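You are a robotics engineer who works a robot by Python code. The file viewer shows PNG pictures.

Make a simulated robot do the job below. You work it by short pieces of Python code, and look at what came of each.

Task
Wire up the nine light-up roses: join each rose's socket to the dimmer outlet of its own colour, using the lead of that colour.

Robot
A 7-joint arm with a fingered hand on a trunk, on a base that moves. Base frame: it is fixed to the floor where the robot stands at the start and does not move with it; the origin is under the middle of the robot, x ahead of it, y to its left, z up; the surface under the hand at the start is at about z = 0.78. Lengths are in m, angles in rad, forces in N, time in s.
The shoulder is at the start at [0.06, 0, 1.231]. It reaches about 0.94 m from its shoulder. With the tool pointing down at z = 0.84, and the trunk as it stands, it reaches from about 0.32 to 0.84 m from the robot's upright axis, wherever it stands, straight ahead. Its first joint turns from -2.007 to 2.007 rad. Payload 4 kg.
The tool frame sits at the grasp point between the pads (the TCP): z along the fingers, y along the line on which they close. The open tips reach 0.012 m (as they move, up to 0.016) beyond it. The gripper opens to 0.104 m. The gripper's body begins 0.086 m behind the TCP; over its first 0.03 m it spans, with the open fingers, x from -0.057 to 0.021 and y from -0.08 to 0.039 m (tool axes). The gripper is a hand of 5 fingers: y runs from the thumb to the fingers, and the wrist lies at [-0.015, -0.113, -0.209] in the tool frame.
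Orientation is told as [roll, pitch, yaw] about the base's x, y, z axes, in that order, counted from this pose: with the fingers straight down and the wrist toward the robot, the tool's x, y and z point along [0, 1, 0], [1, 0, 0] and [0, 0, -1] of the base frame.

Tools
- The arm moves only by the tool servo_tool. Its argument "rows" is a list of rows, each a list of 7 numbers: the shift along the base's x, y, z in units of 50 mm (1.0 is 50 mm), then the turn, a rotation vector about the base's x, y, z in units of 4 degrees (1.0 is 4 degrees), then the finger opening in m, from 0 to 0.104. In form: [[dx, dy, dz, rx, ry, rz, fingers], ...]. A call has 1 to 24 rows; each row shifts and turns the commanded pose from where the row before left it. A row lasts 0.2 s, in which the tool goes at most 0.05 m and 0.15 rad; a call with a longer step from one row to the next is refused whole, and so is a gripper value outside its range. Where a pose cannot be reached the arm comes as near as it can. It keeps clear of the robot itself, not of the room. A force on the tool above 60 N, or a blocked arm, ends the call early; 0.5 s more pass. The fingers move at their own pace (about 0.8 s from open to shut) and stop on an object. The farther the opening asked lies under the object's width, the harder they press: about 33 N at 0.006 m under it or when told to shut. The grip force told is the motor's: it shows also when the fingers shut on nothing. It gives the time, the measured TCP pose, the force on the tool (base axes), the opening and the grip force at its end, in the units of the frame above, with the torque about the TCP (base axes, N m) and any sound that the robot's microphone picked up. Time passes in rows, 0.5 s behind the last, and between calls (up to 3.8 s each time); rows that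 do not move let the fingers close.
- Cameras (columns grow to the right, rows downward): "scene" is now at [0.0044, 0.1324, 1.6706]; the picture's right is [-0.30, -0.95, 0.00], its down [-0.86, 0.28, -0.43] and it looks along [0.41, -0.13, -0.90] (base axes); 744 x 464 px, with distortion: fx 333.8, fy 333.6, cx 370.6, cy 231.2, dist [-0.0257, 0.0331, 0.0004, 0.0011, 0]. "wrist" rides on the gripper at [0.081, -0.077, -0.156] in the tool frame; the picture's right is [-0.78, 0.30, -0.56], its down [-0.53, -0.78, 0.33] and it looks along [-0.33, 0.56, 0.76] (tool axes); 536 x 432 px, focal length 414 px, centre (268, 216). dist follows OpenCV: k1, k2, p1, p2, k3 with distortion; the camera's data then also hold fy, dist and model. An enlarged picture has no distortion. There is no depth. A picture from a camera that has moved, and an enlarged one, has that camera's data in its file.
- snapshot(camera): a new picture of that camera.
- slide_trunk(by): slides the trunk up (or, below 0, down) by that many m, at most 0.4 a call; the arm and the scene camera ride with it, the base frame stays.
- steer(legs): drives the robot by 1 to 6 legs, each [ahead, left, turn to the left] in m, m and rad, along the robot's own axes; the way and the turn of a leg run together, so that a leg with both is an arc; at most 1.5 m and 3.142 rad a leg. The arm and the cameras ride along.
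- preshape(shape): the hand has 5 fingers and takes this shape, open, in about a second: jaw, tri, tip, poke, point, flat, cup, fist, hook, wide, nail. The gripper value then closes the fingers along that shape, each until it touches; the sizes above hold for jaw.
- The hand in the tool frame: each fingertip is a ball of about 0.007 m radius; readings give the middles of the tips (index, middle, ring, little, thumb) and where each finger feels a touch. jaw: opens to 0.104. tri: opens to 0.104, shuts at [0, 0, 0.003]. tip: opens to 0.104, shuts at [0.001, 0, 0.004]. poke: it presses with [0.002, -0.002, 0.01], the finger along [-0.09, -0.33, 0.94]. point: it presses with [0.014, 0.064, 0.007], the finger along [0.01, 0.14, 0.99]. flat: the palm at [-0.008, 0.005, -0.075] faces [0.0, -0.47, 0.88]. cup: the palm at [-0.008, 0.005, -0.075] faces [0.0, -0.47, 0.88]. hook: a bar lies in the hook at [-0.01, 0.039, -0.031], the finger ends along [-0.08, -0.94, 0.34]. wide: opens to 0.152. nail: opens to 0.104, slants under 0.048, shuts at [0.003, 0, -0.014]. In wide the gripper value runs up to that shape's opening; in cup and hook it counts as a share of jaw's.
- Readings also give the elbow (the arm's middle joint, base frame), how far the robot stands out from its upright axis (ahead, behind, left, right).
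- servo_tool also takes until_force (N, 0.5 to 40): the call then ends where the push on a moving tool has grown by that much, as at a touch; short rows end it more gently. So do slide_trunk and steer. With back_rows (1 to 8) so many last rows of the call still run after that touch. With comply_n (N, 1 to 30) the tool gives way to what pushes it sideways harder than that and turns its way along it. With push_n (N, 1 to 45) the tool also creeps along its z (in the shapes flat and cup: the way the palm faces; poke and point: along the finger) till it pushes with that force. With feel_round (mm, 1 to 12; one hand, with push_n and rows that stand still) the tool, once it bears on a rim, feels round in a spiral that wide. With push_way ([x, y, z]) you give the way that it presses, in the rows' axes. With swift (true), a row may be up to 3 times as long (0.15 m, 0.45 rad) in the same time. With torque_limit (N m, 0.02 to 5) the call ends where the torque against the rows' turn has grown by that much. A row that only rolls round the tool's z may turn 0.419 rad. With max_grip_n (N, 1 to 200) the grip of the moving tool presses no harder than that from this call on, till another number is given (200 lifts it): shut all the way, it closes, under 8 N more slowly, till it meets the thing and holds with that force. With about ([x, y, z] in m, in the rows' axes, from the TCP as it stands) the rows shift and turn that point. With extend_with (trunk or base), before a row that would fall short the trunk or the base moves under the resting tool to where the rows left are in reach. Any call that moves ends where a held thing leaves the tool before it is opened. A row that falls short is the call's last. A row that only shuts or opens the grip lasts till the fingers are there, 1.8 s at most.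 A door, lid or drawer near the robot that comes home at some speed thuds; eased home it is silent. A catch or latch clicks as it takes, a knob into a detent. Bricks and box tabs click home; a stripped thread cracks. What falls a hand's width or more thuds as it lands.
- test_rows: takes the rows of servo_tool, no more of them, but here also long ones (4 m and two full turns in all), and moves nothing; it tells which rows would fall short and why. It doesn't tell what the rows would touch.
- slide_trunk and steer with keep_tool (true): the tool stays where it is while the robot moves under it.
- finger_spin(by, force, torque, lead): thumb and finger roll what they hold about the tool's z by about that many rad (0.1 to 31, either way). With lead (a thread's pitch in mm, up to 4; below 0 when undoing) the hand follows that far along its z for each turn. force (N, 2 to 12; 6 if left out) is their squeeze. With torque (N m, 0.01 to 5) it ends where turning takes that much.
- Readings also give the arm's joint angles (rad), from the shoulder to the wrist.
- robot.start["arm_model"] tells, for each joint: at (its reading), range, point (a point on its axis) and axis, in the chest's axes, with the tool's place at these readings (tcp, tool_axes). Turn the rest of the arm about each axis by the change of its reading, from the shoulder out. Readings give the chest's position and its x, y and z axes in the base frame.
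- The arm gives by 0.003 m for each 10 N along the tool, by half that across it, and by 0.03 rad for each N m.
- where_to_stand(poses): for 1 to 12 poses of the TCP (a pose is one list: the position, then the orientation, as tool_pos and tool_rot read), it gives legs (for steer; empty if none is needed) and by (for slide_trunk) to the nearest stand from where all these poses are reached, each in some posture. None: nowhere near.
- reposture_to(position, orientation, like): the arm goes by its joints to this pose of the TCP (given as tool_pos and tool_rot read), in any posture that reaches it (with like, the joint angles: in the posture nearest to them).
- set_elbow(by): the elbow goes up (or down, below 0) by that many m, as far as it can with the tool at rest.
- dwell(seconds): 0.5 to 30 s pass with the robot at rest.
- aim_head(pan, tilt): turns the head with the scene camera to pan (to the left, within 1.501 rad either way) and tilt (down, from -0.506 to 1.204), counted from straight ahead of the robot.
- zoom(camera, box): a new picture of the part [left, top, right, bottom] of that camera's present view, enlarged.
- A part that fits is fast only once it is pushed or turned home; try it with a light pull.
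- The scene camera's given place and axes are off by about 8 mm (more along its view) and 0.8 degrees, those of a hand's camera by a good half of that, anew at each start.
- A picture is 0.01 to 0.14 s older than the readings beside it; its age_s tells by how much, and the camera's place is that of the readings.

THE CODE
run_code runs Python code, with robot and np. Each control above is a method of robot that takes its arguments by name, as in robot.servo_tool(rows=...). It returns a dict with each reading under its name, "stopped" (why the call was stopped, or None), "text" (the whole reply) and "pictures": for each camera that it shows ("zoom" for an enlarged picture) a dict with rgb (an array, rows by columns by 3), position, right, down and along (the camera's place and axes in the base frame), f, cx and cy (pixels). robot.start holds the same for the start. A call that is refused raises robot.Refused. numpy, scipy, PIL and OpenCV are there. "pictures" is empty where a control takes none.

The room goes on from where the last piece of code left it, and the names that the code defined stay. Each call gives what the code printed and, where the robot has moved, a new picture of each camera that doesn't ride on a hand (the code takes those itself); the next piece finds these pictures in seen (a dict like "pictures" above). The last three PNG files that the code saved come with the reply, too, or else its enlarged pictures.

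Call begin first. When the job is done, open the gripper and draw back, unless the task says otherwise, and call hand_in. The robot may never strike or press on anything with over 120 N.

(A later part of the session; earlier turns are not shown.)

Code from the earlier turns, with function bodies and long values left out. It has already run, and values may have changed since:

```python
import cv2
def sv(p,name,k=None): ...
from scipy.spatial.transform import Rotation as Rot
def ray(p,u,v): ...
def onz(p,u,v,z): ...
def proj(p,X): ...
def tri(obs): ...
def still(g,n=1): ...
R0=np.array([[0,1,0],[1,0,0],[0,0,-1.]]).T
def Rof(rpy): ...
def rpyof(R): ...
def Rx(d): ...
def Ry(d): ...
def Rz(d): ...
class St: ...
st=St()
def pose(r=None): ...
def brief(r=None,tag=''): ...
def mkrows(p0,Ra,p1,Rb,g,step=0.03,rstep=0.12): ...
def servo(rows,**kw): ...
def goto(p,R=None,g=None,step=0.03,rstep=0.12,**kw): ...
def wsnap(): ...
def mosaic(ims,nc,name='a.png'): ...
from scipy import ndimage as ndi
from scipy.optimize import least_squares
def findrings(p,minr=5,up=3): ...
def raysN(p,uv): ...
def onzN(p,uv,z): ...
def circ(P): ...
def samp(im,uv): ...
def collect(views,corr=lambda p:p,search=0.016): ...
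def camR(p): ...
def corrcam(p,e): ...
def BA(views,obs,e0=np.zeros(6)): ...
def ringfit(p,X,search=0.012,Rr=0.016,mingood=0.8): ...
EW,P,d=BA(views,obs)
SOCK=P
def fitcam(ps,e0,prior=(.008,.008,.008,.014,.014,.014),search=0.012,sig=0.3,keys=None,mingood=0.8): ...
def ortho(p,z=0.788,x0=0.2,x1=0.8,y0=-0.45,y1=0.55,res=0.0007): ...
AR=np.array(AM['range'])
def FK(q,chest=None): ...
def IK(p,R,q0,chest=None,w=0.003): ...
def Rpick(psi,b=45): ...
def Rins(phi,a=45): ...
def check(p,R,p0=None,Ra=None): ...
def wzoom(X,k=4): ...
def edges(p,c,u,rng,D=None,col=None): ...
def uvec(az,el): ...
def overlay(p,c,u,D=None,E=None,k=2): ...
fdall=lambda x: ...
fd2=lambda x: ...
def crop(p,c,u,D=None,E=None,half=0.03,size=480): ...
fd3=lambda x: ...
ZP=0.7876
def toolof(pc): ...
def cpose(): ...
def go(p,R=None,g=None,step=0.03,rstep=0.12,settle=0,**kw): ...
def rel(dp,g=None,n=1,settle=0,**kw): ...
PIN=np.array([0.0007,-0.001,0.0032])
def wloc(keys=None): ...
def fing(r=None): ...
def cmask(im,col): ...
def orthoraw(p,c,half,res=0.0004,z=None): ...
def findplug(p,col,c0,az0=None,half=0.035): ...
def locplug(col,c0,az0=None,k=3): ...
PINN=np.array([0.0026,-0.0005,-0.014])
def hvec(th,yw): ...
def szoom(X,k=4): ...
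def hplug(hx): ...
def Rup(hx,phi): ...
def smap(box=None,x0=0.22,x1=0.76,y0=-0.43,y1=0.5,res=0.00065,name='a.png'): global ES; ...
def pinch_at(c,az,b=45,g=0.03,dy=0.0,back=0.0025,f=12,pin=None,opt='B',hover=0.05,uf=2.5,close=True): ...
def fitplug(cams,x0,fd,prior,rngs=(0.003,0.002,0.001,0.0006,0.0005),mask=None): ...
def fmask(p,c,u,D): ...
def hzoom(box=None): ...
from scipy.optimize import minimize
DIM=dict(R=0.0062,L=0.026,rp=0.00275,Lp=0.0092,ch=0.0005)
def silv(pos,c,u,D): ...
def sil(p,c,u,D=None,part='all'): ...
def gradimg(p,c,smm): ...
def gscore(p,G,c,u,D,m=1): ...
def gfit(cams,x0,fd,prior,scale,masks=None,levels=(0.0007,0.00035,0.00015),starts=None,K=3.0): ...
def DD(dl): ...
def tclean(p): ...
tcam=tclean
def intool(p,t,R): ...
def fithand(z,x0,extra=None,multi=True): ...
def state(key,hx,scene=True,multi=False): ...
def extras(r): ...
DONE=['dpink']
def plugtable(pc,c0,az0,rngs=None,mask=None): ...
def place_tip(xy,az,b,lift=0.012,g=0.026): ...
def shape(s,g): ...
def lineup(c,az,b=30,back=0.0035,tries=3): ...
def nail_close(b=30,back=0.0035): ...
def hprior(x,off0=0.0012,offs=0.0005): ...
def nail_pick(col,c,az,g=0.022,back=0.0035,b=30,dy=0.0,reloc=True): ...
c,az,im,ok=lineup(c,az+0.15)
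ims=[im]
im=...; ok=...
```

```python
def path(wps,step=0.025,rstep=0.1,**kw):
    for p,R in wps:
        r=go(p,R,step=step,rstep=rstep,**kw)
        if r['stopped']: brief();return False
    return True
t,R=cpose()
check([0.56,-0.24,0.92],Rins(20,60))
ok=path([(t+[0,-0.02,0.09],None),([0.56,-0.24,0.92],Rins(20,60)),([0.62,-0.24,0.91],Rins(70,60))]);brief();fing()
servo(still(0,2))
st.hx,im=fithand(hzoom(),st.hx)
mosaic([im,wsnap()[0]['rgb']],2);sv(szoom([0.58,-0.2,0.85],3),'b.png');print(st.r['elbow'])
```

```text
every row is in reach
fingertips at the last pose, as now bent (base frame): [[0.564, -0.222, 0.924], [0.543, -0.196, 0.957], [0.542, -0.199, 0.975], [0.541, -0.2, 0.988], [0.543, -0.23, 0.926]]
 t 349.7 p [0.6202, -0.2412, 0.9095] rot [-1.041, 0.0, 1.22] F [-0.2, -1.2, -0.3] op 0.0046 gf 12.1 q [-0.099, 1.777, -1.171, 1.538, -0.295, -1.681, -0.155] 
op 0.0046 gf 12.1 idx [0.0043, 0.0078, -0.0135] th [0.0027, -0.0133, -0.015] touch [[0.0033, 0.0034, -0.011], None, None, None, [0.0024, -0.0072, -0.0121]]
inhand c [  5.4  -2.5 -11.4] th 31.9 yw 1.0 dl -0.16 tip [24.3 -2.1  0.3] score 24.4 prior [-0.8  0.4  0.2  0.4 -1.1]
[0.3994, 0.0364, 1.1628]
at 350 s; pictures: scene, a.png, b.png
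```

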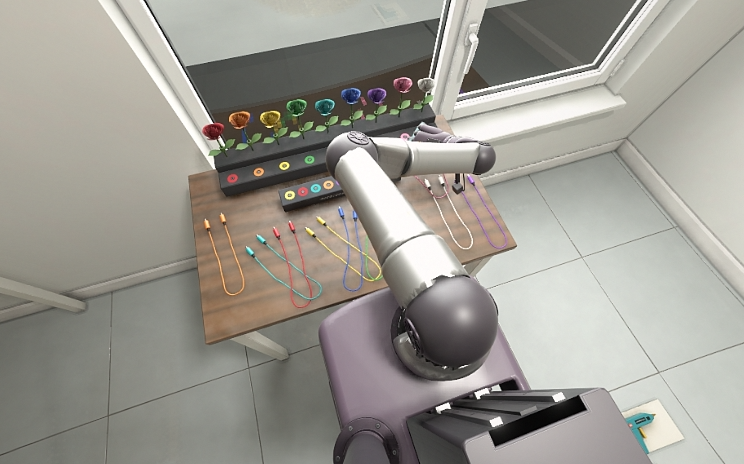

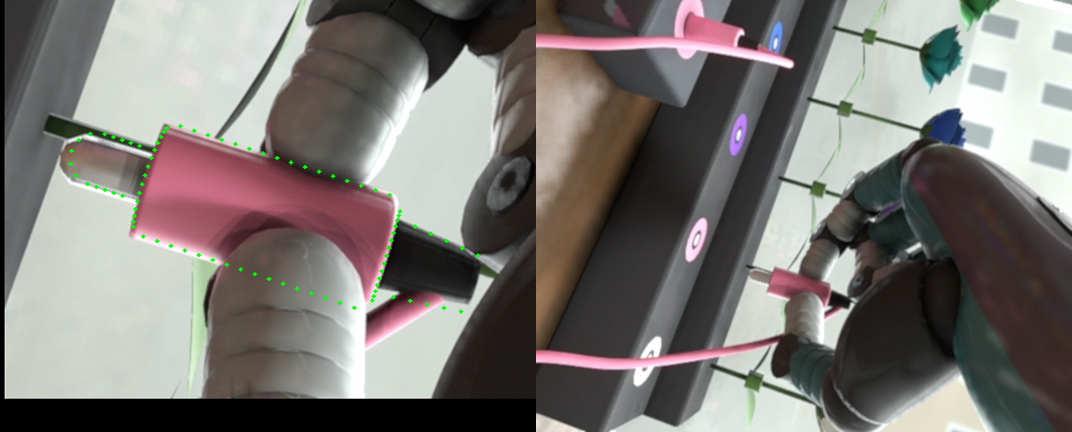

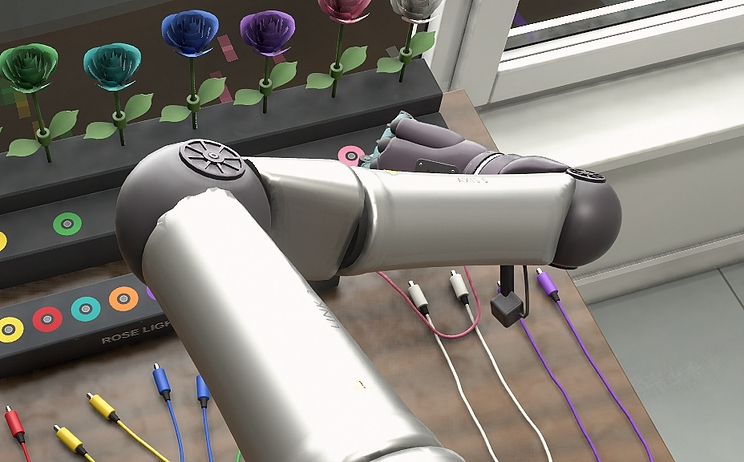

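```python
def segdist(a,b,c,d):
    s=np.linspace(0,1,25)[:,None];P=a+s*(b-a);v=d-c;tt=np.clip((P-c)@v/(v@v),0,1)[:,None];return np.linalg.norm(P-(c+tt*v),axis=1).min()
def headpos(chest=None):
    chest=np.array(st.r['chest position']) if chest is None else chest
    return chest+np.array([0.0044,0.1324,1.6706])-np.array([0.0011,0.0008,1.2309])
def los(q,X,chest=None):
    t,R,pts=FK(q,chest);H=headpos(chest)
    return min(segdist(pts[1],pts[3],H,X)-0.055,segdist(pts[3],pts[5],H,X)-0.05,segdist(pts[5],t+R@[-0.015,-0.02,-0.10],H,X)-0.045)
def postures(p,R,chest=None,X=None):
    out=[]
    for q3 in np.arange(-1.8,1.81,0.3):
        best=None
        for seed in ([0,1.4,q3,1.5,0,-0.7,0],[0,1.4,q3,1.5,1.5,-0.7,-1.5],[0,1.4,q3,1.5,-1.5,-0.7,1.5],[0,1.4,q3,1.5,0,0.7,0]):
            def f(q):
                a,b,_=FK(q,chest);return np.r_[a-p,0.3*Rot.from_matrix(b@R.T).as_rotvec(),0.2*(q[2]-q3)]
            s=least_squares(f,seed,bounds=(AR[:,0]+0.02,AR[:,1]-0.02),max_nfev=40)
            if np.linalg.norm(s.fun)<0.001 and (best is None or abs(s.x[4])+abs(s.x[6])<abs(best[4])+abs(best[6])): best=s.x
        if best is not None: out.append((best,FK(best,chest)[2][3],los(best,p if X is None else X,chest)))
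    return out
for phi in (45,70):
    R=Rins(phi,60);p=SOCK['rpink']+[0,0,0.028]-R@PINN;print(phi)
    for q,el,l in postures(p,R): print(q,el,round(l,3))
r=robot.set_elbow(by=0.25);st.r=r;print(r['elbow'],r['joint angles'],r['stopped']);fing()
```

```text
45
[-0.3568  2.3999 -1.8     1.3397  0.328  -0.8867  0.6696] [0.2833 0.0824 0.9788] -0.029
[-0.3803  2.1769 -1.5     1.3397  0.2098 -0.9465  0.3977] [0.3288 0.1066 1.0375] -0.029
[-0.3167  1.9246 -1.2     1.3397  0.0592 -0.9815  0.0855] [0.3736 0.1021 1.1157] -0.029
[-0.1837  1.6985 -0.9     1.3397 -0.0966 -0.9766 -0.2284] [0.4028 0.0633 1.1925] -0.029
[-0.0068  1.5332 -0.6     1.3398 -0.2353 -0.9363 -0.5206] [0.4112 0.0022 1.2502] -0.029
[ 0.1939  1.4361 -0.3     1.3398 -0.3496 -0.8717 -0.7917] [ 0.4018 -0.067   1.2841] -0.045
[ 0.405   1.4045 -0.      1.3398 -0.439  -0.7901 -1.0558] [ 0.3787 -0.1361  1.295 ] -0.029
[ 0.6161  1.4361  0.3     1.3398 -0.5008 -0.6937 -1.3347] [ 0.3445 -0.2006  1.2841] -0.029
[ 0.8169  1.5331  0.6     1.3398 -0.5205 -0.5838 -1.6607] [ 0.3009 -0.2551  1.2503] -0.029
[ 0.9938  1.6983  0.9     1.3398 -0.4565 -0.4679 -2.0884] [ 0.2509 -0.2911  1.1925] -0.029
[ 1.1269  1.9244  1.2     1.3398 -0.2323 -0.376  -2.6942] [ 0.2026 -0.2968  1.1158] -0.029
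[ 1.1672  2.3997  1.8     1.3397  0.3757 -0.4185  2.2806] [ 0.1546 -0.2178  0.9789] -0.029
70
[-0.0868  2.2803 -1.8     1.1551  0.3338 -1.3641  0.3091] [0.3262 0.0228 1.0089] -0.013
[-0.105   2.0934 -1.5     1.1551  0.0792 -1.4027  0.1224] [0.3633 0.0316 1.0623] -0.013
[-0.0554  1.8912 -1.2     1.1551 -0.2045 -1.3897 -0.0876] [0.3933 0.0182 1.1268] -0.013
[ 0.0516  1.709  -0.9     1.1552 -0.4853 -1.3185 -0.2897] [ 0.4077 -0.018   1.1888] -0.018
[ 0.1987  1.5719 -0.6     1.1552 -0.7428 -1.2025 -0.4619] [ 0.4046 -0.0692  1.2367] -0.049
[ 0.3697  1.4892 -0.3     1.1552 -0.9774 -1.0585 -0.5987] [ 0.3867 -0.1262  1.2656] -0.013
[ 0.5515  1.4617 -0.      1.1552 -1.2027 -0.896  -0.7007] [ 0.3578 -0.1825  1.2752] -0.013
[ 0.7334  1.4891  0.3     1.1552 -1.4422 -0.7184 -0.7629] [ 0.3206 -0.2337  1.2656] -0.013
[ 0.9044  1.5719  0.6     1.1552 -1.7408 -0.5287 -0.7562] [ 0.2778 -0.2753  1.2367] -0.013
[ 1.0516  1.709   0.9     1.1551 -2.2243 -0.344  -0.566 ] [ 0.2336 -0.3012  1.1888] -0.013
[ 1.2083  2.0934  1.5     1.1553 -0.9568  0.3537 -2.4264] [ 0.1692 -0.2838  1.0623] -0.013
[ 1.1902  2.2803  1.8     1.1553 -1.3991  0.5275 -2.2582] [ 0.1603 -0.2468  1.0089] -0.013
[0.3431, -0.1688, 1.35] [0.541, 1.234, -0.185, 1.539, -1.126, -1.121, -0.785] None
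op 0.0045 gf 11.5 idx [0.0043, 0.0078, -0.0135] th [0.0027, -0.0133, -0.015] touch [[0.0025, 0.0039, -0.0109], None, None, None, [0.0043, -0.0075, -0.0125]]
at 352 s; pictures: scene
```

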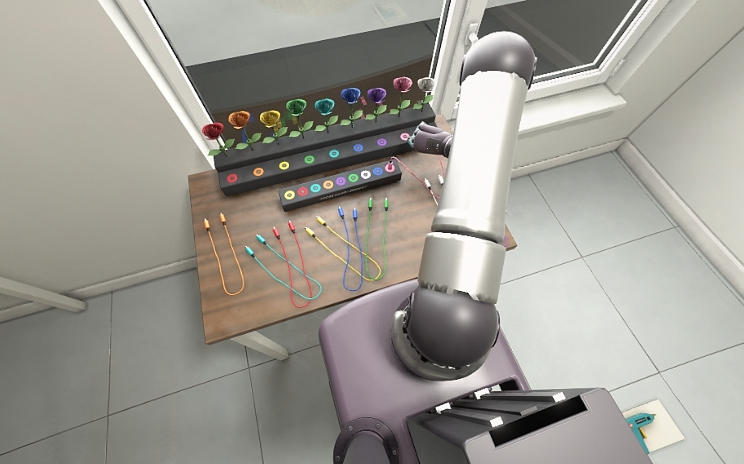

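```python
def colmap(p,c,u):
    """likeness to the sleeve's own chroma, learnt from the picture"""
    if '_c' not in p:
        I=cv2.GaussianBlur(p['rgb'].astype(np.float32),(0,0),1.0);S=I.sum(2,keepdims=True)+30;ch=(I+10)/S
        pts=np.array([c+s*u for s in (0.006,0.008,0.010)]);v=np.median(samp(ch,proj(p,pts)),0)-1/3
        nv=np.linalg.norm(v)
        if nv<0.035: p['_c']=None
        else:
            d=ch-1/3;a=d@(v/nv);b=np.linalg.norm(d-a[...,None]*v/nv,axis=2)
            p['_c']=np.clip((a-1.3*b)/(0.6*nv),0,1).astype(np.float32)
    return p['_c']
def gscore(p,G,c,u,D,m=1):
    P,N,T=silv(p['position'],c,u,D);uv=proj(p,P);d=proj(p,P+N*1e-4)-uv;nd=np.linalg.norm(d,axis=1)[:,None];d=d/nd
    g=np.stack([ndi.map_coordinates(G[...,k],[uv[:,1],uv[:,0]],order=1) for k in range(3)],1)
    gn=np.maximum(g[:,0]*d[:,0]**2+2*g[:,1]*d[:,0]*d[:,1]+g[:,2]*d[:,1]**2,0);gt=np.maximum(g[:,0]+g[:,2]-gn,0)
    s=np.maximum(np.sqrt(gn)-np.sqrt(gt),0);w=np.where(T==9,0,np.where(T<3,1,np.where(T==5,0.4,0.7)))*m
    sc=(w*s/(s+14)).sum();C=p.get('_c')
    if C is not None:
        o=d*nd*p.get('_o',4);a=uv-o;b=uv+o
        sc+=0.5*(w*(T<3)*(ndi.map_coordinates(C,[a[:,1],a[:,0]],order=1)-ndi.map_coordinates(C,[b[:,1],b[:,0]],order=1))).sum()
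    return sc
def gfit(cams,x0,fd,prior,scale,masks=None,levels=(0.0007,0.00035,0.00015),starts=None,K=3.0):
    scale=np.array(scale);cand=[(0,np.array(s,float)) for s in (starts or [x0])]
    c,u,D=fd(np.array(x0,float))
    for p in cams: colmap(p,c,u)
    for li,smm in enumerate(levels):
        new=[]
        for p in cams:p['_o']=max(3,smm*1e4*1.3)
        c,u,D=fd(cand[0][1]);Gs=[gradimg(p,c,smm) for p in cams];ms=[(mk(p,c,u,D) if mk else 1) for p,mk in zip(cams,masks or [None]*len(cams))]
        for _,x in cand:
            def f(y):
                xx=x+y*scale;c,u,D=fd(xx)
                return -K*sum(gscore(p,G,c,u,D,m) for p,G,m in zip(cams,Gs,ms))+0.5*(prior(xx)**2).sum()
            n=len(x);s=minimize(f,np.zeros(n),method='Powell' if li==len(levels)-1 and False else 'Nelder-Mead',options=dict(initial_simplex=np.vstack([np.zeros(n),np.eye(n)*max(smm/0.0005,0.6)]),xatol=0.02,fatol=0.02,maxfev=500))
            new.append((s.fun,x+s.x*scale))
        cand=sorted(new,key=lambda a:a[0])[:3]
    return cand[0][1],-cand[0][0]/K
def hprior(x,off0=0.0014,offs=0.0005):
    ft=np.array(st.r['fingertips']);m=(ft[0]+ft[4])/2
    n=np.array([-np.sin(x[3]),0,np.cos(x[3])]);u=hvec(x[3],x[4]);q=x[:3]-((x[:3]-m)@u)*u
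    return np.array([(q[1]-(m[1]+0.0007))/0.0007,((q-m)@n-off0)/offs,x[4]/0.08,(x[3]-st.th0)/0.05,x[5]/0.00015])
def fithand(z,x0,extra=None,multi=True):
    q=tcam(z);x0=np.r_[x0[:5],0.0];cams=[q]+([extra] if extra is not None else [])
    starts=[x0]+([x0+[0,0,0,0,d_,0] for d_ in (-0.12,0.12)]+[x0+np.r_[hvec(x0[3],0)*d_,0,0,0] for d_ in (-0.002,0.002)]+[x0+[0,d_,0,0,0,0] for d_ in (-0.0012,0.0012)] if multi else [])
    x,sc=gfit(cams,x0,lambda x:(x[:3],hvec(x[3],x[4]),DD(x[5])),hprior,[.0005,.0005,.0005,.03,.03,.0001],masks=[fmask,fmask][:len(cams)],starts=starts,levels=(0.0007,0.00035,0.00015,0.00015))
    tip=x[:3]+hvec(x[3],x[4])*(DIM['L']/2+DIM['Lp'])
    print('inhand c',np.round(x[:3]*1000,1),'th',round(np.degrees(x[3]),1),'yw',round(np.degrees(x[4]),1),'dl',round(x[5]*1000,2),'tip',np.round(tip*1000,1),'score',round(sc,1),'prior',np.round(hprior(x),1))
    ims=[crop(p,x[:3],hvec(x[3],x[4]),DD(x[5]),half=0.026,size=536)[52:484] for p in cams]
    return x,(ims[0] if extra is None else ims)
NB=[207,243,319,333]
st.hx,i0=fithand(hzoom(),st.hx)
key='rpink';R=Rup(st.hx,70);tip,u=hplug(st.hx)
path([(SOCK[key]+[-0.02,0,0.035]-R@tip,R),(SOCK[key]+[0,0,0.02]-R@tip,R)],until_force=5);servo(still(0,2));fing();brief()
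st.hx,t,R,err,ims=state(key,st.hx,scene=False,multi=True)
mosaic([i0]+ims+[wsnap()[0]['rgb']],2)
```

```text
inhand c [  6.1  -2.5 -11. ] th 28.4 yw -1.8 dl -0.32 tip [25.6 -3.2 -0.5] score 36.0 prior [-0.5  0.4 -0.4 -0.5 -2.1]
op 0.0045 gf 12.0 idx [0.0043, 0.0078, -0.0135] th [0.0027, -0.0133, -0.015] touch [[0.0026, 0.0043, -0.0115], None, None, None, [0.0044, -0.0083, -0.0121]]
 t 358.2 p [0.7087, -0.2253, 0.8704] rot [-1.079, -0.034, 1.221] F [-0.36, -0.07, 0.34] op 0.0045 gf 12.0 q [0.473, 1.433, -0.131, 1.199, -1.075, -1.014, -0.684] 
inhand c [  6.4  -2.9 -11.2] th 25.5 yw -3.4 dl -0.2 tip [26.4 -4.2 -1.7] score 34.6 prior [-0.8  0.3 -0.8 -1.6 -1.4]
tip-socket mm [-0.4  0.1 16.9] axis [-0.055 -0.009 -0.998] rings 3 0.18 0
at 358 s; pictures: scene, a.png
```

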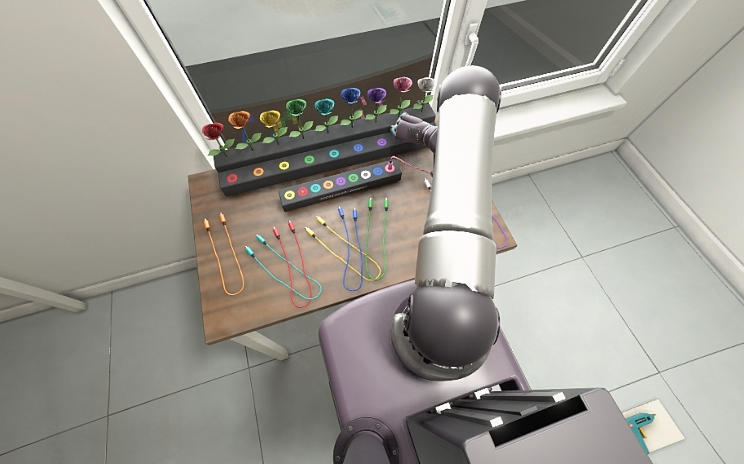

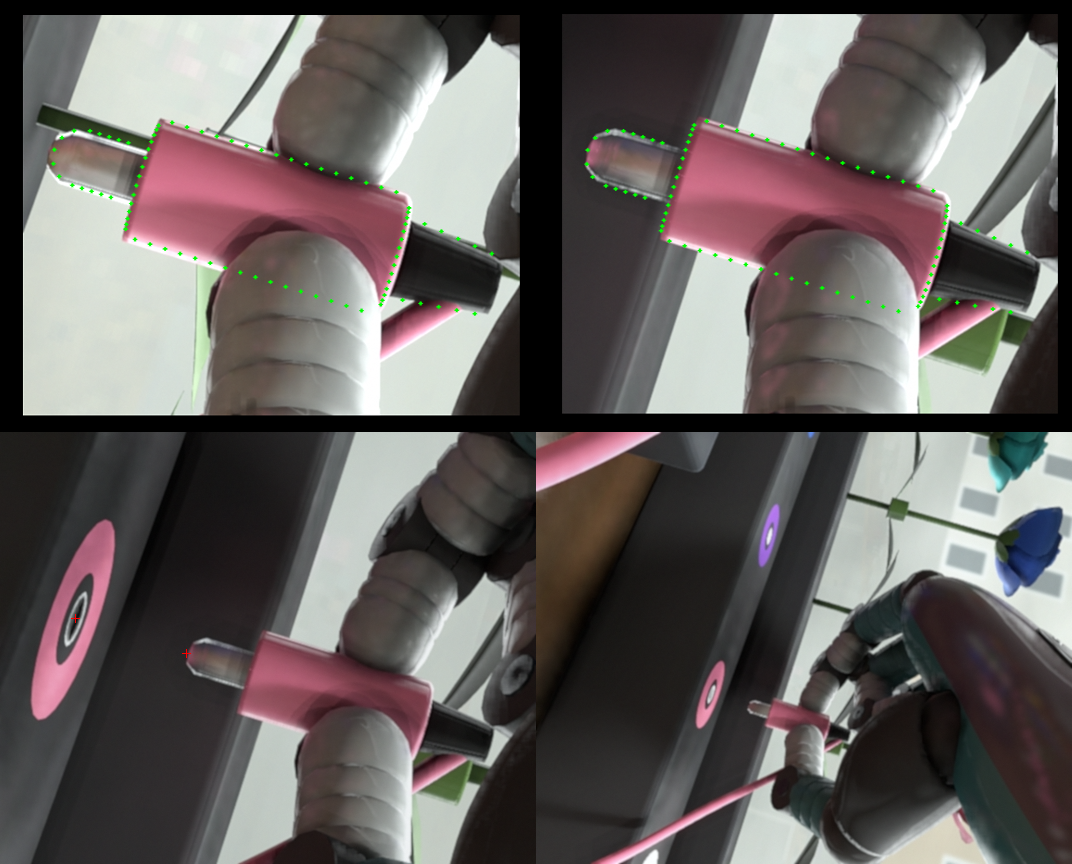

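```python
def ringshift(p,X,rng=0.003):
    ppm=p['f']/((X-p['position'])@p['along']);th=np.linspace(0,2*np.pi,90,endpoint=False);U=[];Dn=[];W=[]
    for r_,w in ((0.0153,1.0),(0.0075,0.5)):
        P=X+r_*np.c_[np.cos(th),np.sin(th),0*th];uv=proj(p,P);tg=np.roll(uv,-1,0)-np.roll(uv,1,0);tg/=np.linalg.norm(tg,axis=1)[:,None]
        U.append(uv);Dn.append(np.c_[tg[:,1],-tg[:,0]]);W.append(np.full(90,w))
    U=np.vstack(U);d=np.vstack(Dn);W=np.concatenate(W)
    def sc(G,s):
        g=np.stack([ndi.map_coordinates(G[...,k],[U[:,1]+s[1],U[:,0]+s[0]],order=1) for k in range(3)],1)
        gn=np.maximum(g[:,0]*d[:,0]**2+2*g[:,1]*d[:,0]*d[:,1]+g[:,2]*d[:,1]**2,0);gt=np.maximum(g[:,0]+g[:,2]-gn,0)
        a=np.maximum(np.sqrt(gn)-np.sqrt(gt),0);return (W*a/(a+20)).sum()/W.sum()
    G=gradimg(p,X,0.0002);g=np.arange(-rng,rng+1e-9,0.00025)*ppm
    s=max(((a,b) for a in g for b in g),key=lambda s:sc(G,s)-0.01*(s[0]**2+s[1]**2)/(0.001*ppm)**2*0.3)
    G=gradimg(p,X,0.00012);o=minimize(lambda s:-sc(G,s),s,method='Nelder-Mead',options=dict(initial_simplex=np.array(s)+[[0,0],[1,0],[0,1]],xatol=0.05))
    return o.x,-o.fun,ppm
def aim(key,hx,refit=True):
    z=hzoom([165,215,329,347]);zc=corrcam(z,EW);X=SOCK[key]
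    s,q,ppm=ringshift(zc,X)
    if q>0.22:
        zc={k:v for k,v in zc.items() if isinstance(k,str)};zc['position']=zc['position']-(s[0]*zc['right']+s[1]*zc['down'])/ppm
    t,R=toolof(zc);im=None
    if refit: hx,im=fithand(hzoom(),hx,multi=False)
    tip,u=hplug(hx);err=t+R@tip-X
    print('tip-socket mm',np.round(err*1000,1),'axis',np.round(R@u,3),'ringshift mm',np.round(s/ppm*1000,1),'q',round(q,2))
    imz=z['rgb'].copy();th=np.linspace(0,2*np.pi,24,endpoint=False)
    for a in proj(zc,X+0.0153*np.c_[np.cos(th),np.sin(th),0*th]): cv2.circle(imz,(int(round(a[0])),int(round(a[1]))),1,(0,255,0),-1)
    for a in proj(zc,np.array([X,X+[0,0,err[2]]])): cv2.drawMarker(imz,(int(round(a[0])),int(round(a[1]))),(255,0,0),cv2.MARKER_CROSS,9,1)
    for a in proj(zc,np.array([t+R@tip])): cv2.drawMarker(imz,(int(round(a[0])),int(round(a[1]))),(0,255,255),cv2.MARKER_TILTED_CROSS,7,1)
    return hx,t,R,err,([im] if im is not None else [])+[imz]
def hprior(x,off0=0.0014,offs=0.0004):
    ft=np.array(st.r['fingertips']);m=(ft[0]+ft[4])/2
    n=np.array([-np.sin(x[3]),0,np.cos(x[3])]);u=hvec(x[3],x[4]);q=x[:3]-((x[:3]-m)@u)*u
    return np.array([(q[1]-(m[1]+0.0007))/0.0007,((q-m)@n-off0)/offs,x[4]/0.1,(x[3]-st.th0)/0.02,x[5]/0.00015])
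st.th0=np.radians(29)
def centre(key,phi,hgt=0.003,n=4):
    ims=[]
    for i in range(n):
        st.hx,t,R,err,ims=aim(key,st.hx,refit=(i<2))
        if np.linalg.norm(err[:2])<0.0006 and err[2]<hgt+0.002: break
        if i==n-1:break
        tip,u=hplug(st.hx);d=np.array([-err[0],-err[1],hgt-err[2]])
        if i==0:
            Rn=Rup(st.hx,phi);rows=mkrows(t,R,SOCK[key]+[0,0,hgt+0.001]-Rn@tip,Rn,st.g,step=0.006,rstep=0.05)
            r=servo(rows+still(st.g,2))
        else: r=rel(d,settle=2)
    return err,ims
def push(key,maxF=17,grip=26,nmax=32):
    servo(still(0.0,1),max_grip_n=grip);snapped=False;F=np.zeros(3);log=[];z0=st.r['tool_pos'][2]
    for i in range(nmax):
        lat=np.clip(F[:2]*0.00015,-0.0004,0.0004)*(np.linalg.norm(F[:2])>0.8)
        r=rel([lat[0],lat[1],-0.001],settle=2)
        F=np.array(r.get('mean force',r['wrist_force']));log.append('%.1f:(%.1f %.1f %.1f)%s'%((r['tool_pos'][2]-z0)*1000,*F,'*'+str(r['heard']) if 'heard' in r else ''))
        if 'heard' in r and 'snap' in str(r['heard']): snapped=True;k=i
        if r['stopped'] or not r.get('touch'): print('STOP',r['stopped']);break
        if F[2]>maxF or (snapped and i>k and F[2]>11): break
    print(' '.join(log));fing();return snapped
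err,ims=centre(key,70);mosaic(ims,2)
```

```text
inhand c [  6.1  -3.  -11.4] th 27.6 yw -2.1 dl -0.08 tip [25.7 -3.8 -1.1] score 34.2 prior [-1.1 -0.2 -0.4 -1.2 -0.5]
tip-socket mm [ 0.7  0.7 17.2] axis [-0.011 -0.002 -1.   ] ringshift mm [0.  0.4] q 0.39
inhand c [  6.1  -2.8 -11.2] th 26.4 yw -2.9 dl 0.0 tip [25.9 -3.9 -1.3] score 37.9 prior [-0.7  0.5 -0.5 -2.3  0. ]
tip-socket mm [-1.6  0.4  5.5] axis [-0.037 -0.008 -0.999] ringshift mm [0.1 0.2] q 0.48
tip-socket mm [-0.6  0.1  2.4] axis [-0.037 -0.009 -0.999] ringshift mm [0.2 0.6] q 0.47
tip-socket mm [ 0.2 -0.3  3.4] axis [-0.038 -0.008 -0.999] ringshift mm [0.4 0.4] q 0.46
at 361 s; pictures: scene, a.png
```

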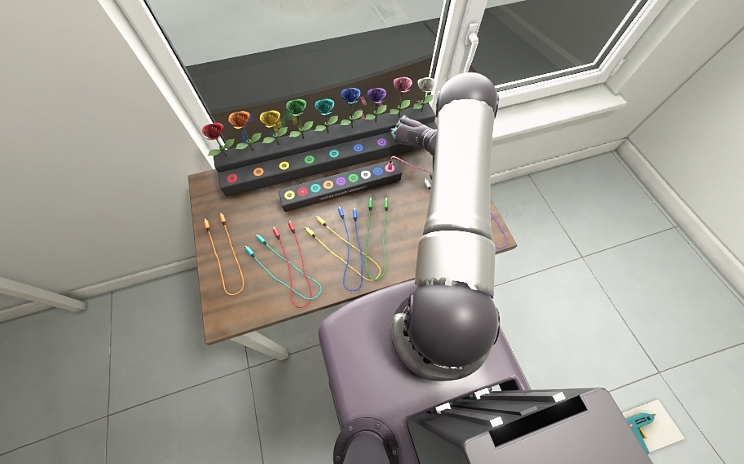

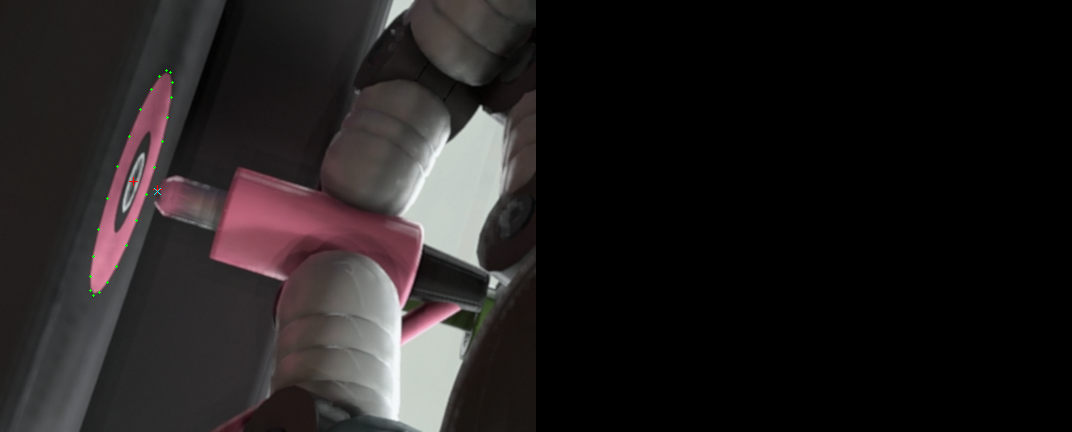

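```python
sn=push(key);print(sn)
mosaic([hzoom([165,215,329,347])['rgb'],wsnap()[0]['rgb']],2)
```

```text
-0.4:(0.1 -0.0 -0.2) -2.4:(-0.0 -0.2 -0.6) -2.7:(-0.4 -0.8 0.6) -3.2:(-0.4 -0.7 1.2) -4.4:(-0.3 -0.4 2.7) -4.9:(-0.8 -1.8 3.6) -5.2:(0.1 -1.5 3.5) -5.4:(-0.0 -0.9 4.7) -5.5:(-0.9 -1.1 5.9) -7.0:(-0.5 -0.1 6.9) -7.2:(-1.7 -0.9 8.0) -8.2:(-0.8 -0.0 9.5) -8.5:(-0.9 0.1 9.6) -8.9:(-0.8 0.1 11.0) -9.2:(-1.0 0.4 12.7) -9.7:(-1.4 -0.6 14.0) -10.1:(-1.2 -0.1 14.2) -10.3:(-0.9 -0.0 15.5) -10.8:(-2.1 0.7 17.3)
op 0.0022 gf 25.7 idx [0.0041, 0.0077, -0.013] th [-0.0015, -0.0107, -0.0152] touch [[0.0014, 0.0043, -0.0099], None, None, None, [0.0025, -0.0066, -0.0099]]
False
at 375 s; pictures: scene, a.png
```

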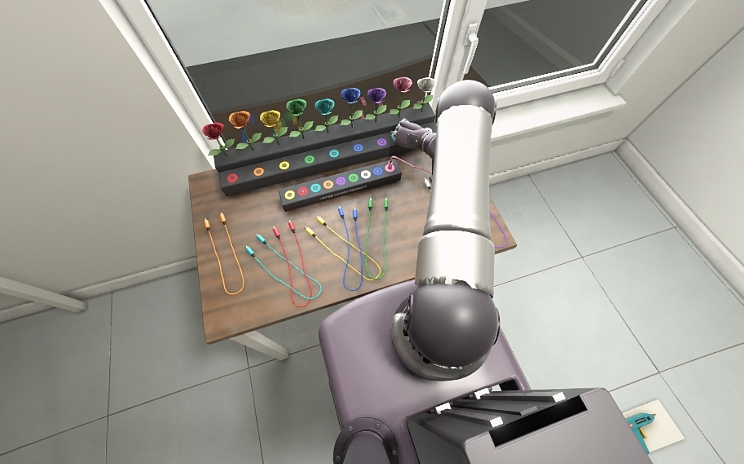

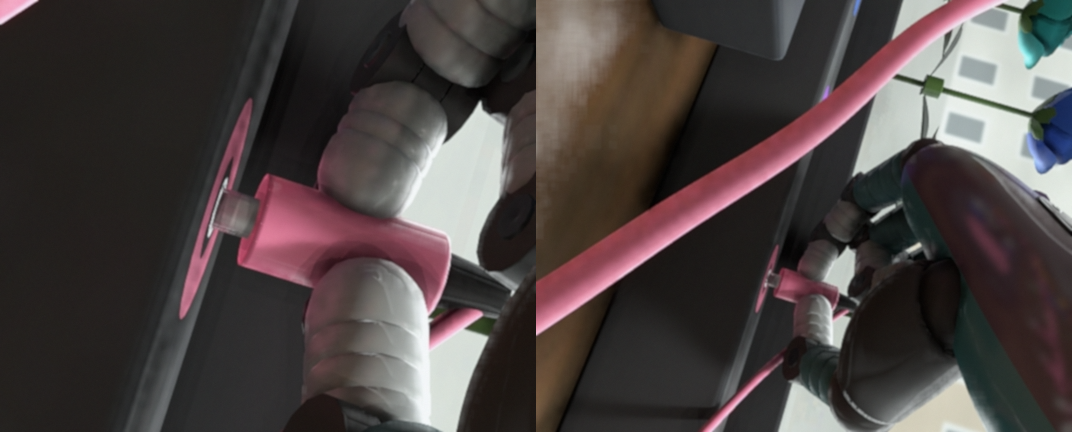

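```python
def lean(key):
    z=hzoom([165,215,329,347]);zc=corrcam(z,EW);X=SOCK[key];s,q,ppm=ringshift(zc,X)
    if q>0.2:
        zc={k:v for k,v in zc.items() if isinstance(k,str)};zc['position']=zc['position']-(s[0]*zc['right']+s[1]*zc['down'])/ppm
    t,R=toolof(zc);ft=np.array(st.r['fingertips']);m=t+R@((ft[0]+ft[4])/2)-X
    h=-R[:,2].copy();h[2]=0;h/=np.linalg.norm(h);yv=R[:,1]
    # free fit of the plug in the hand
    qq=tcam(hzoom());best=None;x0=np.r_[st.hx[:5],0];u=hvec(x0[3],x0[4])
    pr=lambda x:hprior(x,offs=0.001)*[0.5,1,1,0.05,1]
    x,sc=gfit([qq],x0,lambda x:(x[:3],hvec(x[3],x[4]),DD(x[5])),pr,[.0005,.0005,.0005,.03,.03,.0001],masks=[fmask],starts=[x0+np.r_[-a*u,b,0,0] for a in (0,0.003,0.005) for b in (-0.25,0,0.25)])
    tip,u=hplug(x);print('pinch-socket: h',round(m@h*1000,1),'y',round(m@yv*1000,1),'z',round(m[2]*1000,1),'| fit th',round(np.degrees(x[3]),1),'yw',round(np.degrees(x[4]),1),'tip h,y,z',np.round(np.array([(t+R@tip-X)@a for a in (h,yv,np.array([0,0,1]))])*1000,1),'axis h,y',round((R@u)@h,3),round((R@u)@yv,3),'sc',round(sc,1),'q',round(q,2))
    return h,yv,x,crop(qq,x[:3],u,DD(x[5]),half=0.026,size=536)[52:484]
h,yv,x,i0=lean(key)
r=rel([0,0,0.005],n=3,settle=3);brief();fing()
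h,yv,x,i1=lean(key)
mosaic([i0,i1],2)
```

```text
pinch-socket: h -0.9 y 1.5 z 19.6 | fit th 26.2 yw -0.8 tip h,y,z [-2.3  0.5 -4.7] axis h,y 0.024 -0.014 sc 27.1 q 0.39
 t 376.7 p [0.7099, -0.2255, 0.8458] rot [-1.086, -0.036, 1.224] F [-0.56, -0.05, 7.31] op 0.0018 gf 26.1 q [0.489, 1.527, -0.115, 1.112, -1.073, -1.016, -0.702] 
op 0.0018 gf 26.1 idx [0.0041, 0.0077, -0.013] th [-0.0015, -0.0107, -0.0152] touch [[0.0026, 0.0034, -0.01], None, None, None, [0.0025, -0.0074, -0.0099]]
pinch-socket: h -0.7 y 1.8 z 20.1 | fit th 26.3 yw -2.4 tip h,y,z [-2.   0.4 -4.6] axis h,y 0.025 -0.042 sc 27.9 q 0.41
at 377 s; pictures: scene, a.png
```

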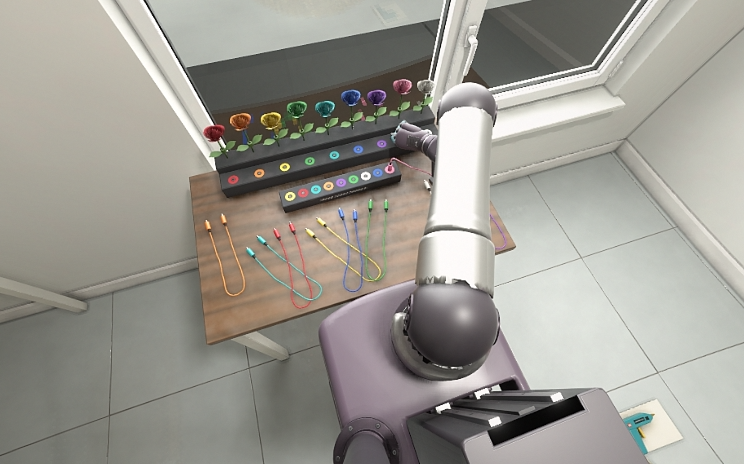

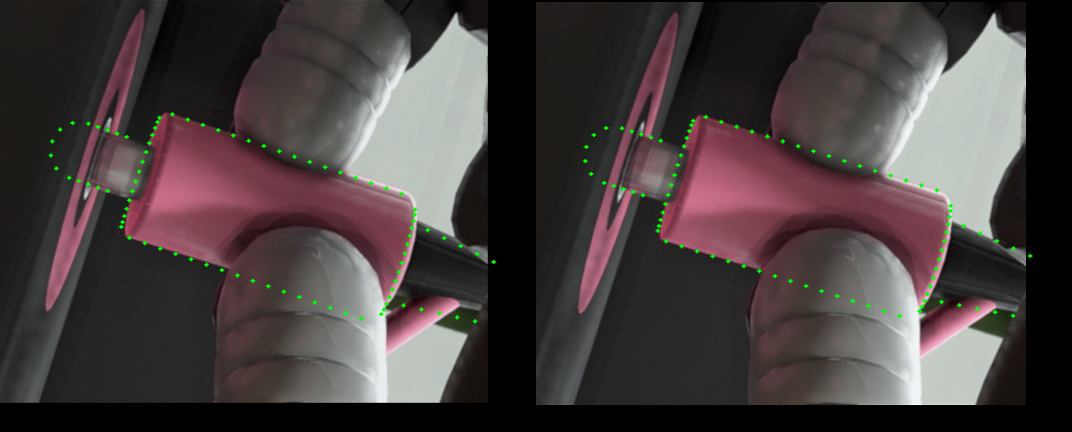

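```python
ims=[]
for i in range(3):
    r=rel(h*0.0014,settle=2);print(r['tool_pos'],r['mean force'],extras(r));fing();ims.append(hzoom()['rgb'])
h,yv,x,i1=lean(key)
mosaic(ims+[i1],2)
```

```text
[0.7083, -0.2257, 0.844] [1.05, -0.2, 5.98] []
op 0.002 gf 25.3 idx [0.0041, 0.0077, -0.013] th [-0.0015, -0.0107, -0.0152] touch [[0.0022, 0.0043, -0.0104], None, None, None, [0.0014, -0.0072, -0.0109]]
[0.7071, -0.2228, 0.846] [1.72, -0.28, 7.46] []
op 0.002 gf 26.3 idx [0.0041, 0.0077, -0.013] th [-0.0015, -0.0107, -0.0152] touch [[0.0024, 0.0042, -0.0098], None, None, None, [0.0023, -0.0071, -0.0101]]
[0.7063, -0.224, 0.8454] [3.01, -0.39, 7.59] []
op 0.0019 gf 26.0 idx [0.0034, 0.0081, -0.012] th [-0.0015, -0.0107, -0.0152] touch [[0.0023, 0.0043, -0.01], None, None, None, [0.0011, -0.0064, -0.0102]]
pinch-socket: h 2.0 y 1.9 z 20.1 | fit th 26.0 yw -5.9 tip h,y,z [ 0.5 -0.8 -4.6] axis h,y 0.031 -0.103 sc 30.6 q 0.41
at 379 s; pictures: scene, a.png
```

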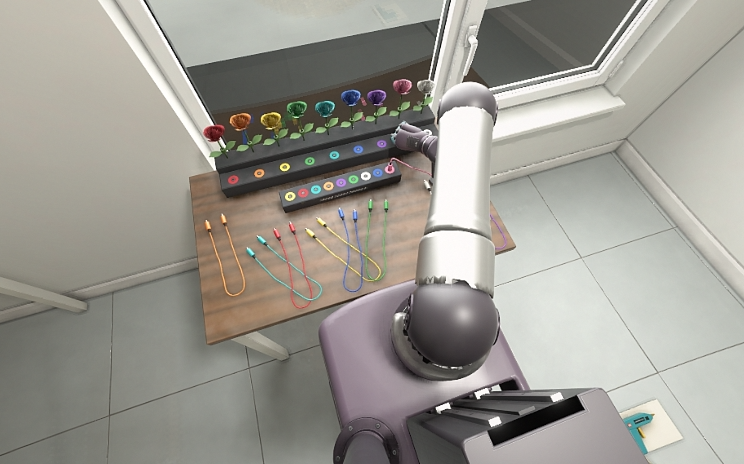

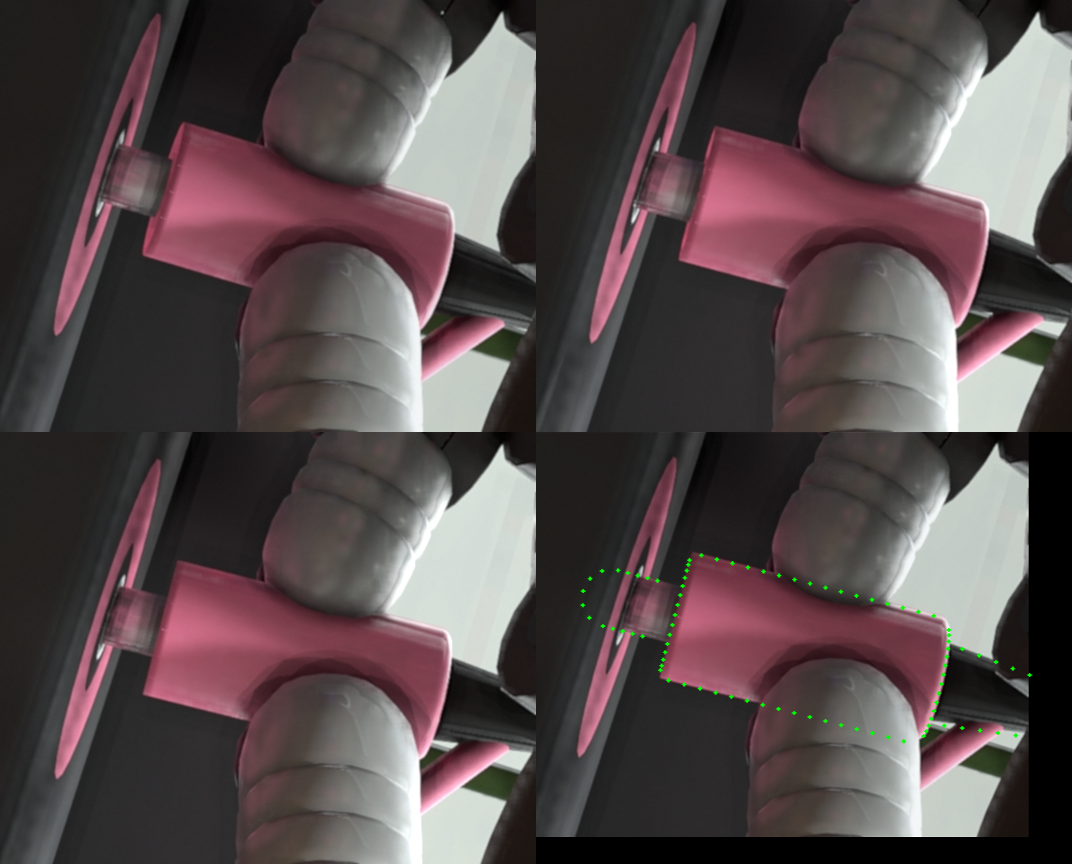

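```python
r=rel(h*0.001-yv*0.0015,settle=2);print(r['mean force'],extras(r));ims=[hzoom()['rgb']]
def push(key,maxF=17,grip=20,nmax=32,snapped=False):
    servo(still(0.0,1),max_grip_n=grip);F=np.zeros(3);log=[];z0=st.r['tool_pos'][2];k=-1
    for i in range(nmax):
        r=rel([0,0,-0.001],settle=2)
        F=np.array(r.get('mean force',r['wrist_force']));log.append('%.1f:(%.1f %.1f %.1f)%s'%((r['tool_pos'][2]-z0)*1000,*F,'*'+str(r['heard']) if 'heard' in r else ''))
        if 'heard' in r and 'snap' in str(r['heard']): snapped=True;k=i
        if r['stopped'] or not r.get('touch'): print('STOP',r['stopped']);break
        if F[2]>maxF or (snapped and i>k and F[2]>11): break
    print(' '.join(log));fing();return snapped
sn=push(key,grip=24);ims.append(hzoom()['rgb'])
mosaic(ims,2)
```

```text
[2.73, 0.32, 6.76] []
-0.1:(3.4 0.7 7.2) -0.4:(2.5 0.4 9.3) -2.3:(2.5 1.0 9.6) -2.3:(2.0 0.9 10.4) -4.7:(3.2 0.9 8.8)*snap -4.5:(3.7 1.1 8.4) -4.6:(2.0 0.6 9.7) -4.7:(2.0 0.5 11.9)
op 0.0024 gf 24.3 idx [0.0034, 0.0081, -0.012] th [-0.0014, -0.0108, -0.0141] touch [[0.0019, 0.0035, -0.0095], None, None, None, [0.0004, -0.0073, -0.011]]
at 386 s; pictures: scene, a.png
```

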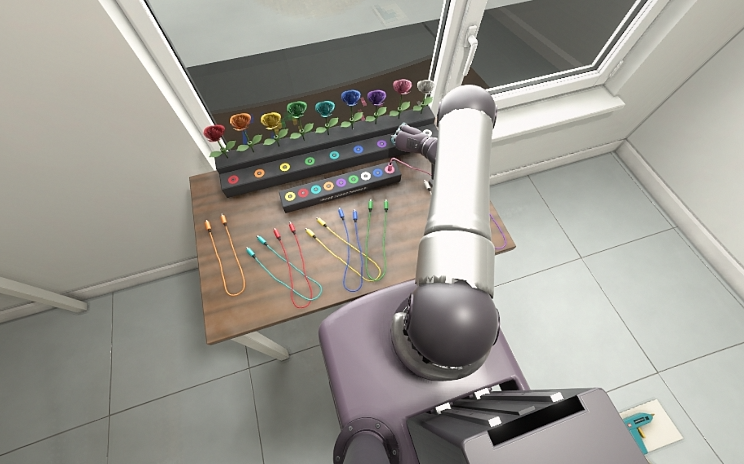

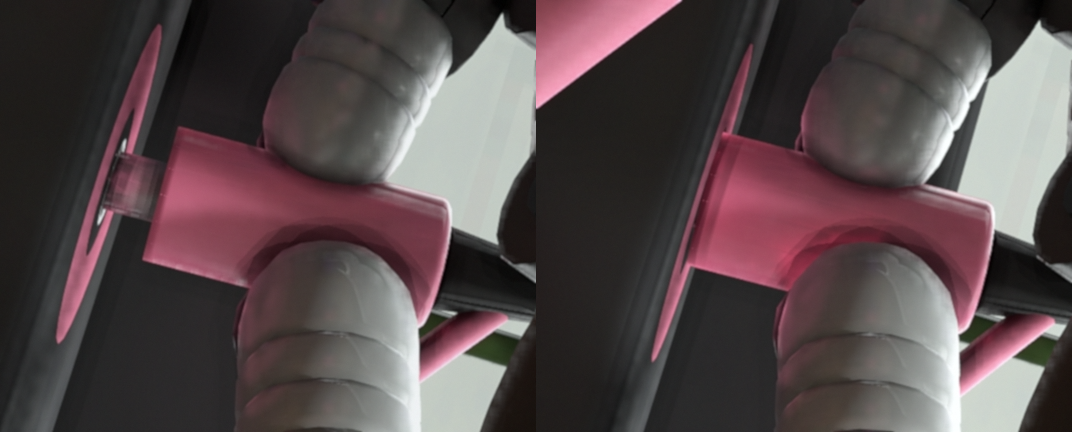

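```python
def release(key,g=0.024,back=0.035,up=0.012):
    log=[];F=st.r.get('mean force',st.r['wrist_force'])
    if F[2]>5: r=rel([0,0,(F[2]-3)*0.0004],settle=2);F=r['mean force'];log.append(F[2])
    for i in range(8):
        r=rel([0,0,0.0008],settle=2);F=r.get('mean force',r['wrist_force']);log.append(F[2])
        if 'heard' in r: print('heard',r['heard'])
        if F[2]<-1.5 or r['stopped']: break
    print('pull',log);ims=[hzoom()['rgb']]
    rel([0,0,-0.0008]);servo(still(g,4));ims.append(hzoom()['rgb'])
    t,R=cpose();h=-R[:,2].copy();h[2]=0;h/=np.linalg.norm(h)
    r=rel(h*back+[0,0,up],n=5,until_force=3);print('withdrawn',r['stopped'],r.get('touch'))
    ims.append(wsnap()[0]['rgb']);ims.append(wzoom(SOCK[key]+[0,0,0.015],3.5)['rgb']);return ims
ims=release(key);DONE.append(key);mosaic(ims,2);sv(szoom([0.6,-0.2,0.85],3),'b.png')
```

```text
pull [7.66, 4.38, 2.94, 2.54, 0.59, 1.05, -1.47, -3.48]
withdrawn None None
at 396 s; pictures: scene, a.png, b.png
```

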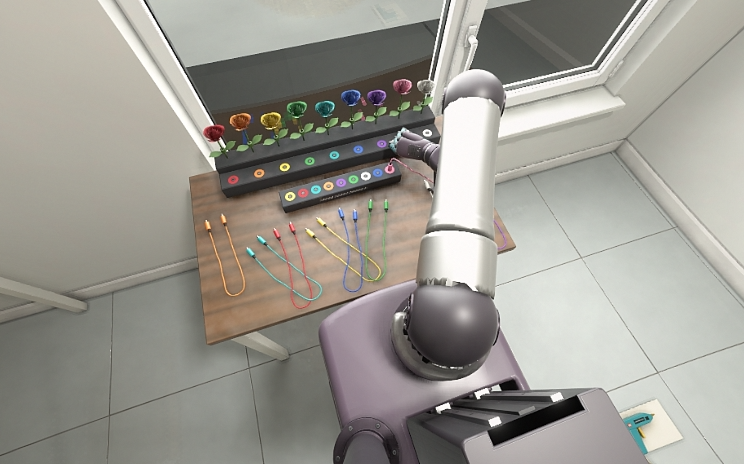

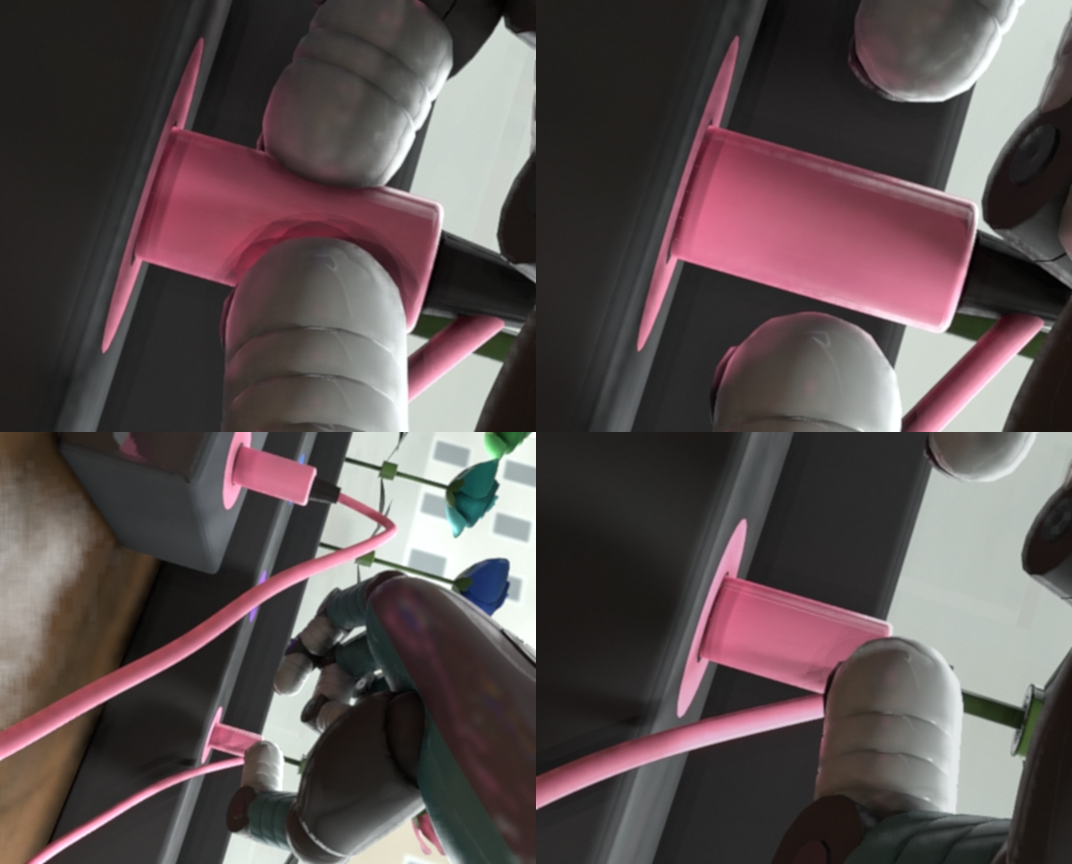

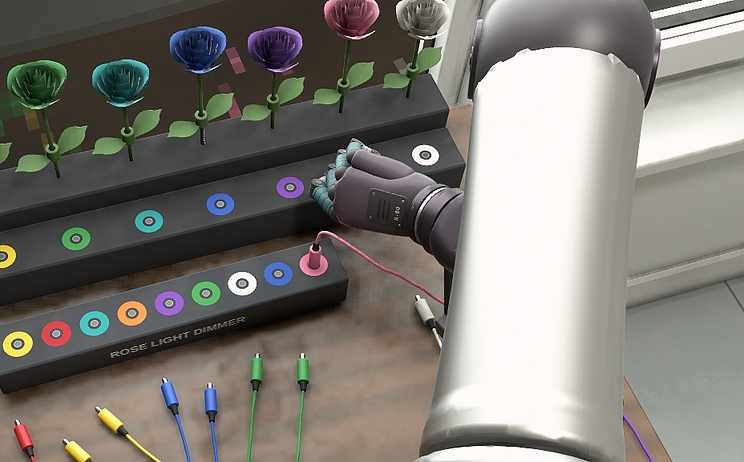

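```python
r=rel([-0.02,0,0.09],n=6,until_force=3);brief();sv(wsnap()[0],'b.png')
def park():
    t,R=cpose()
    if t[2]<0.94: go([min(t[0],0.62),t[1],0.95])
    go([0.42,-0.25,1.0],R0,step=0.04,rstep=0.14);go([0.22,-0.45,1.0],Rz(-40)@R0,step=0.045,rstep=0.14)
    st.r=robot.set_elbow(by=0.2);brief()
park();zmap=smap()
```

```text
t 399.8 p [0.6517, -0.215, 0.9452] rot [-1.082, -0.036, 1.222] F [0.0, 0.7, -0.2] op 0.0239 gf 0.0 q [0.494, 1.192, -0.147, 1.545, -1.073, -1.1, -0.78] 
 t 406.5 p [0.2221, -0.4516, 0.9995] rot [0.003, -0.002, -0.7] F [-0.3, 0.4, 0.3] op 0.0239 gf 0.1 q [1.269, 0.67, -0.168, 1.946, -1.539, -0.49, 1.002]
at 406 s; pictures: scene, b.png, a.png
```

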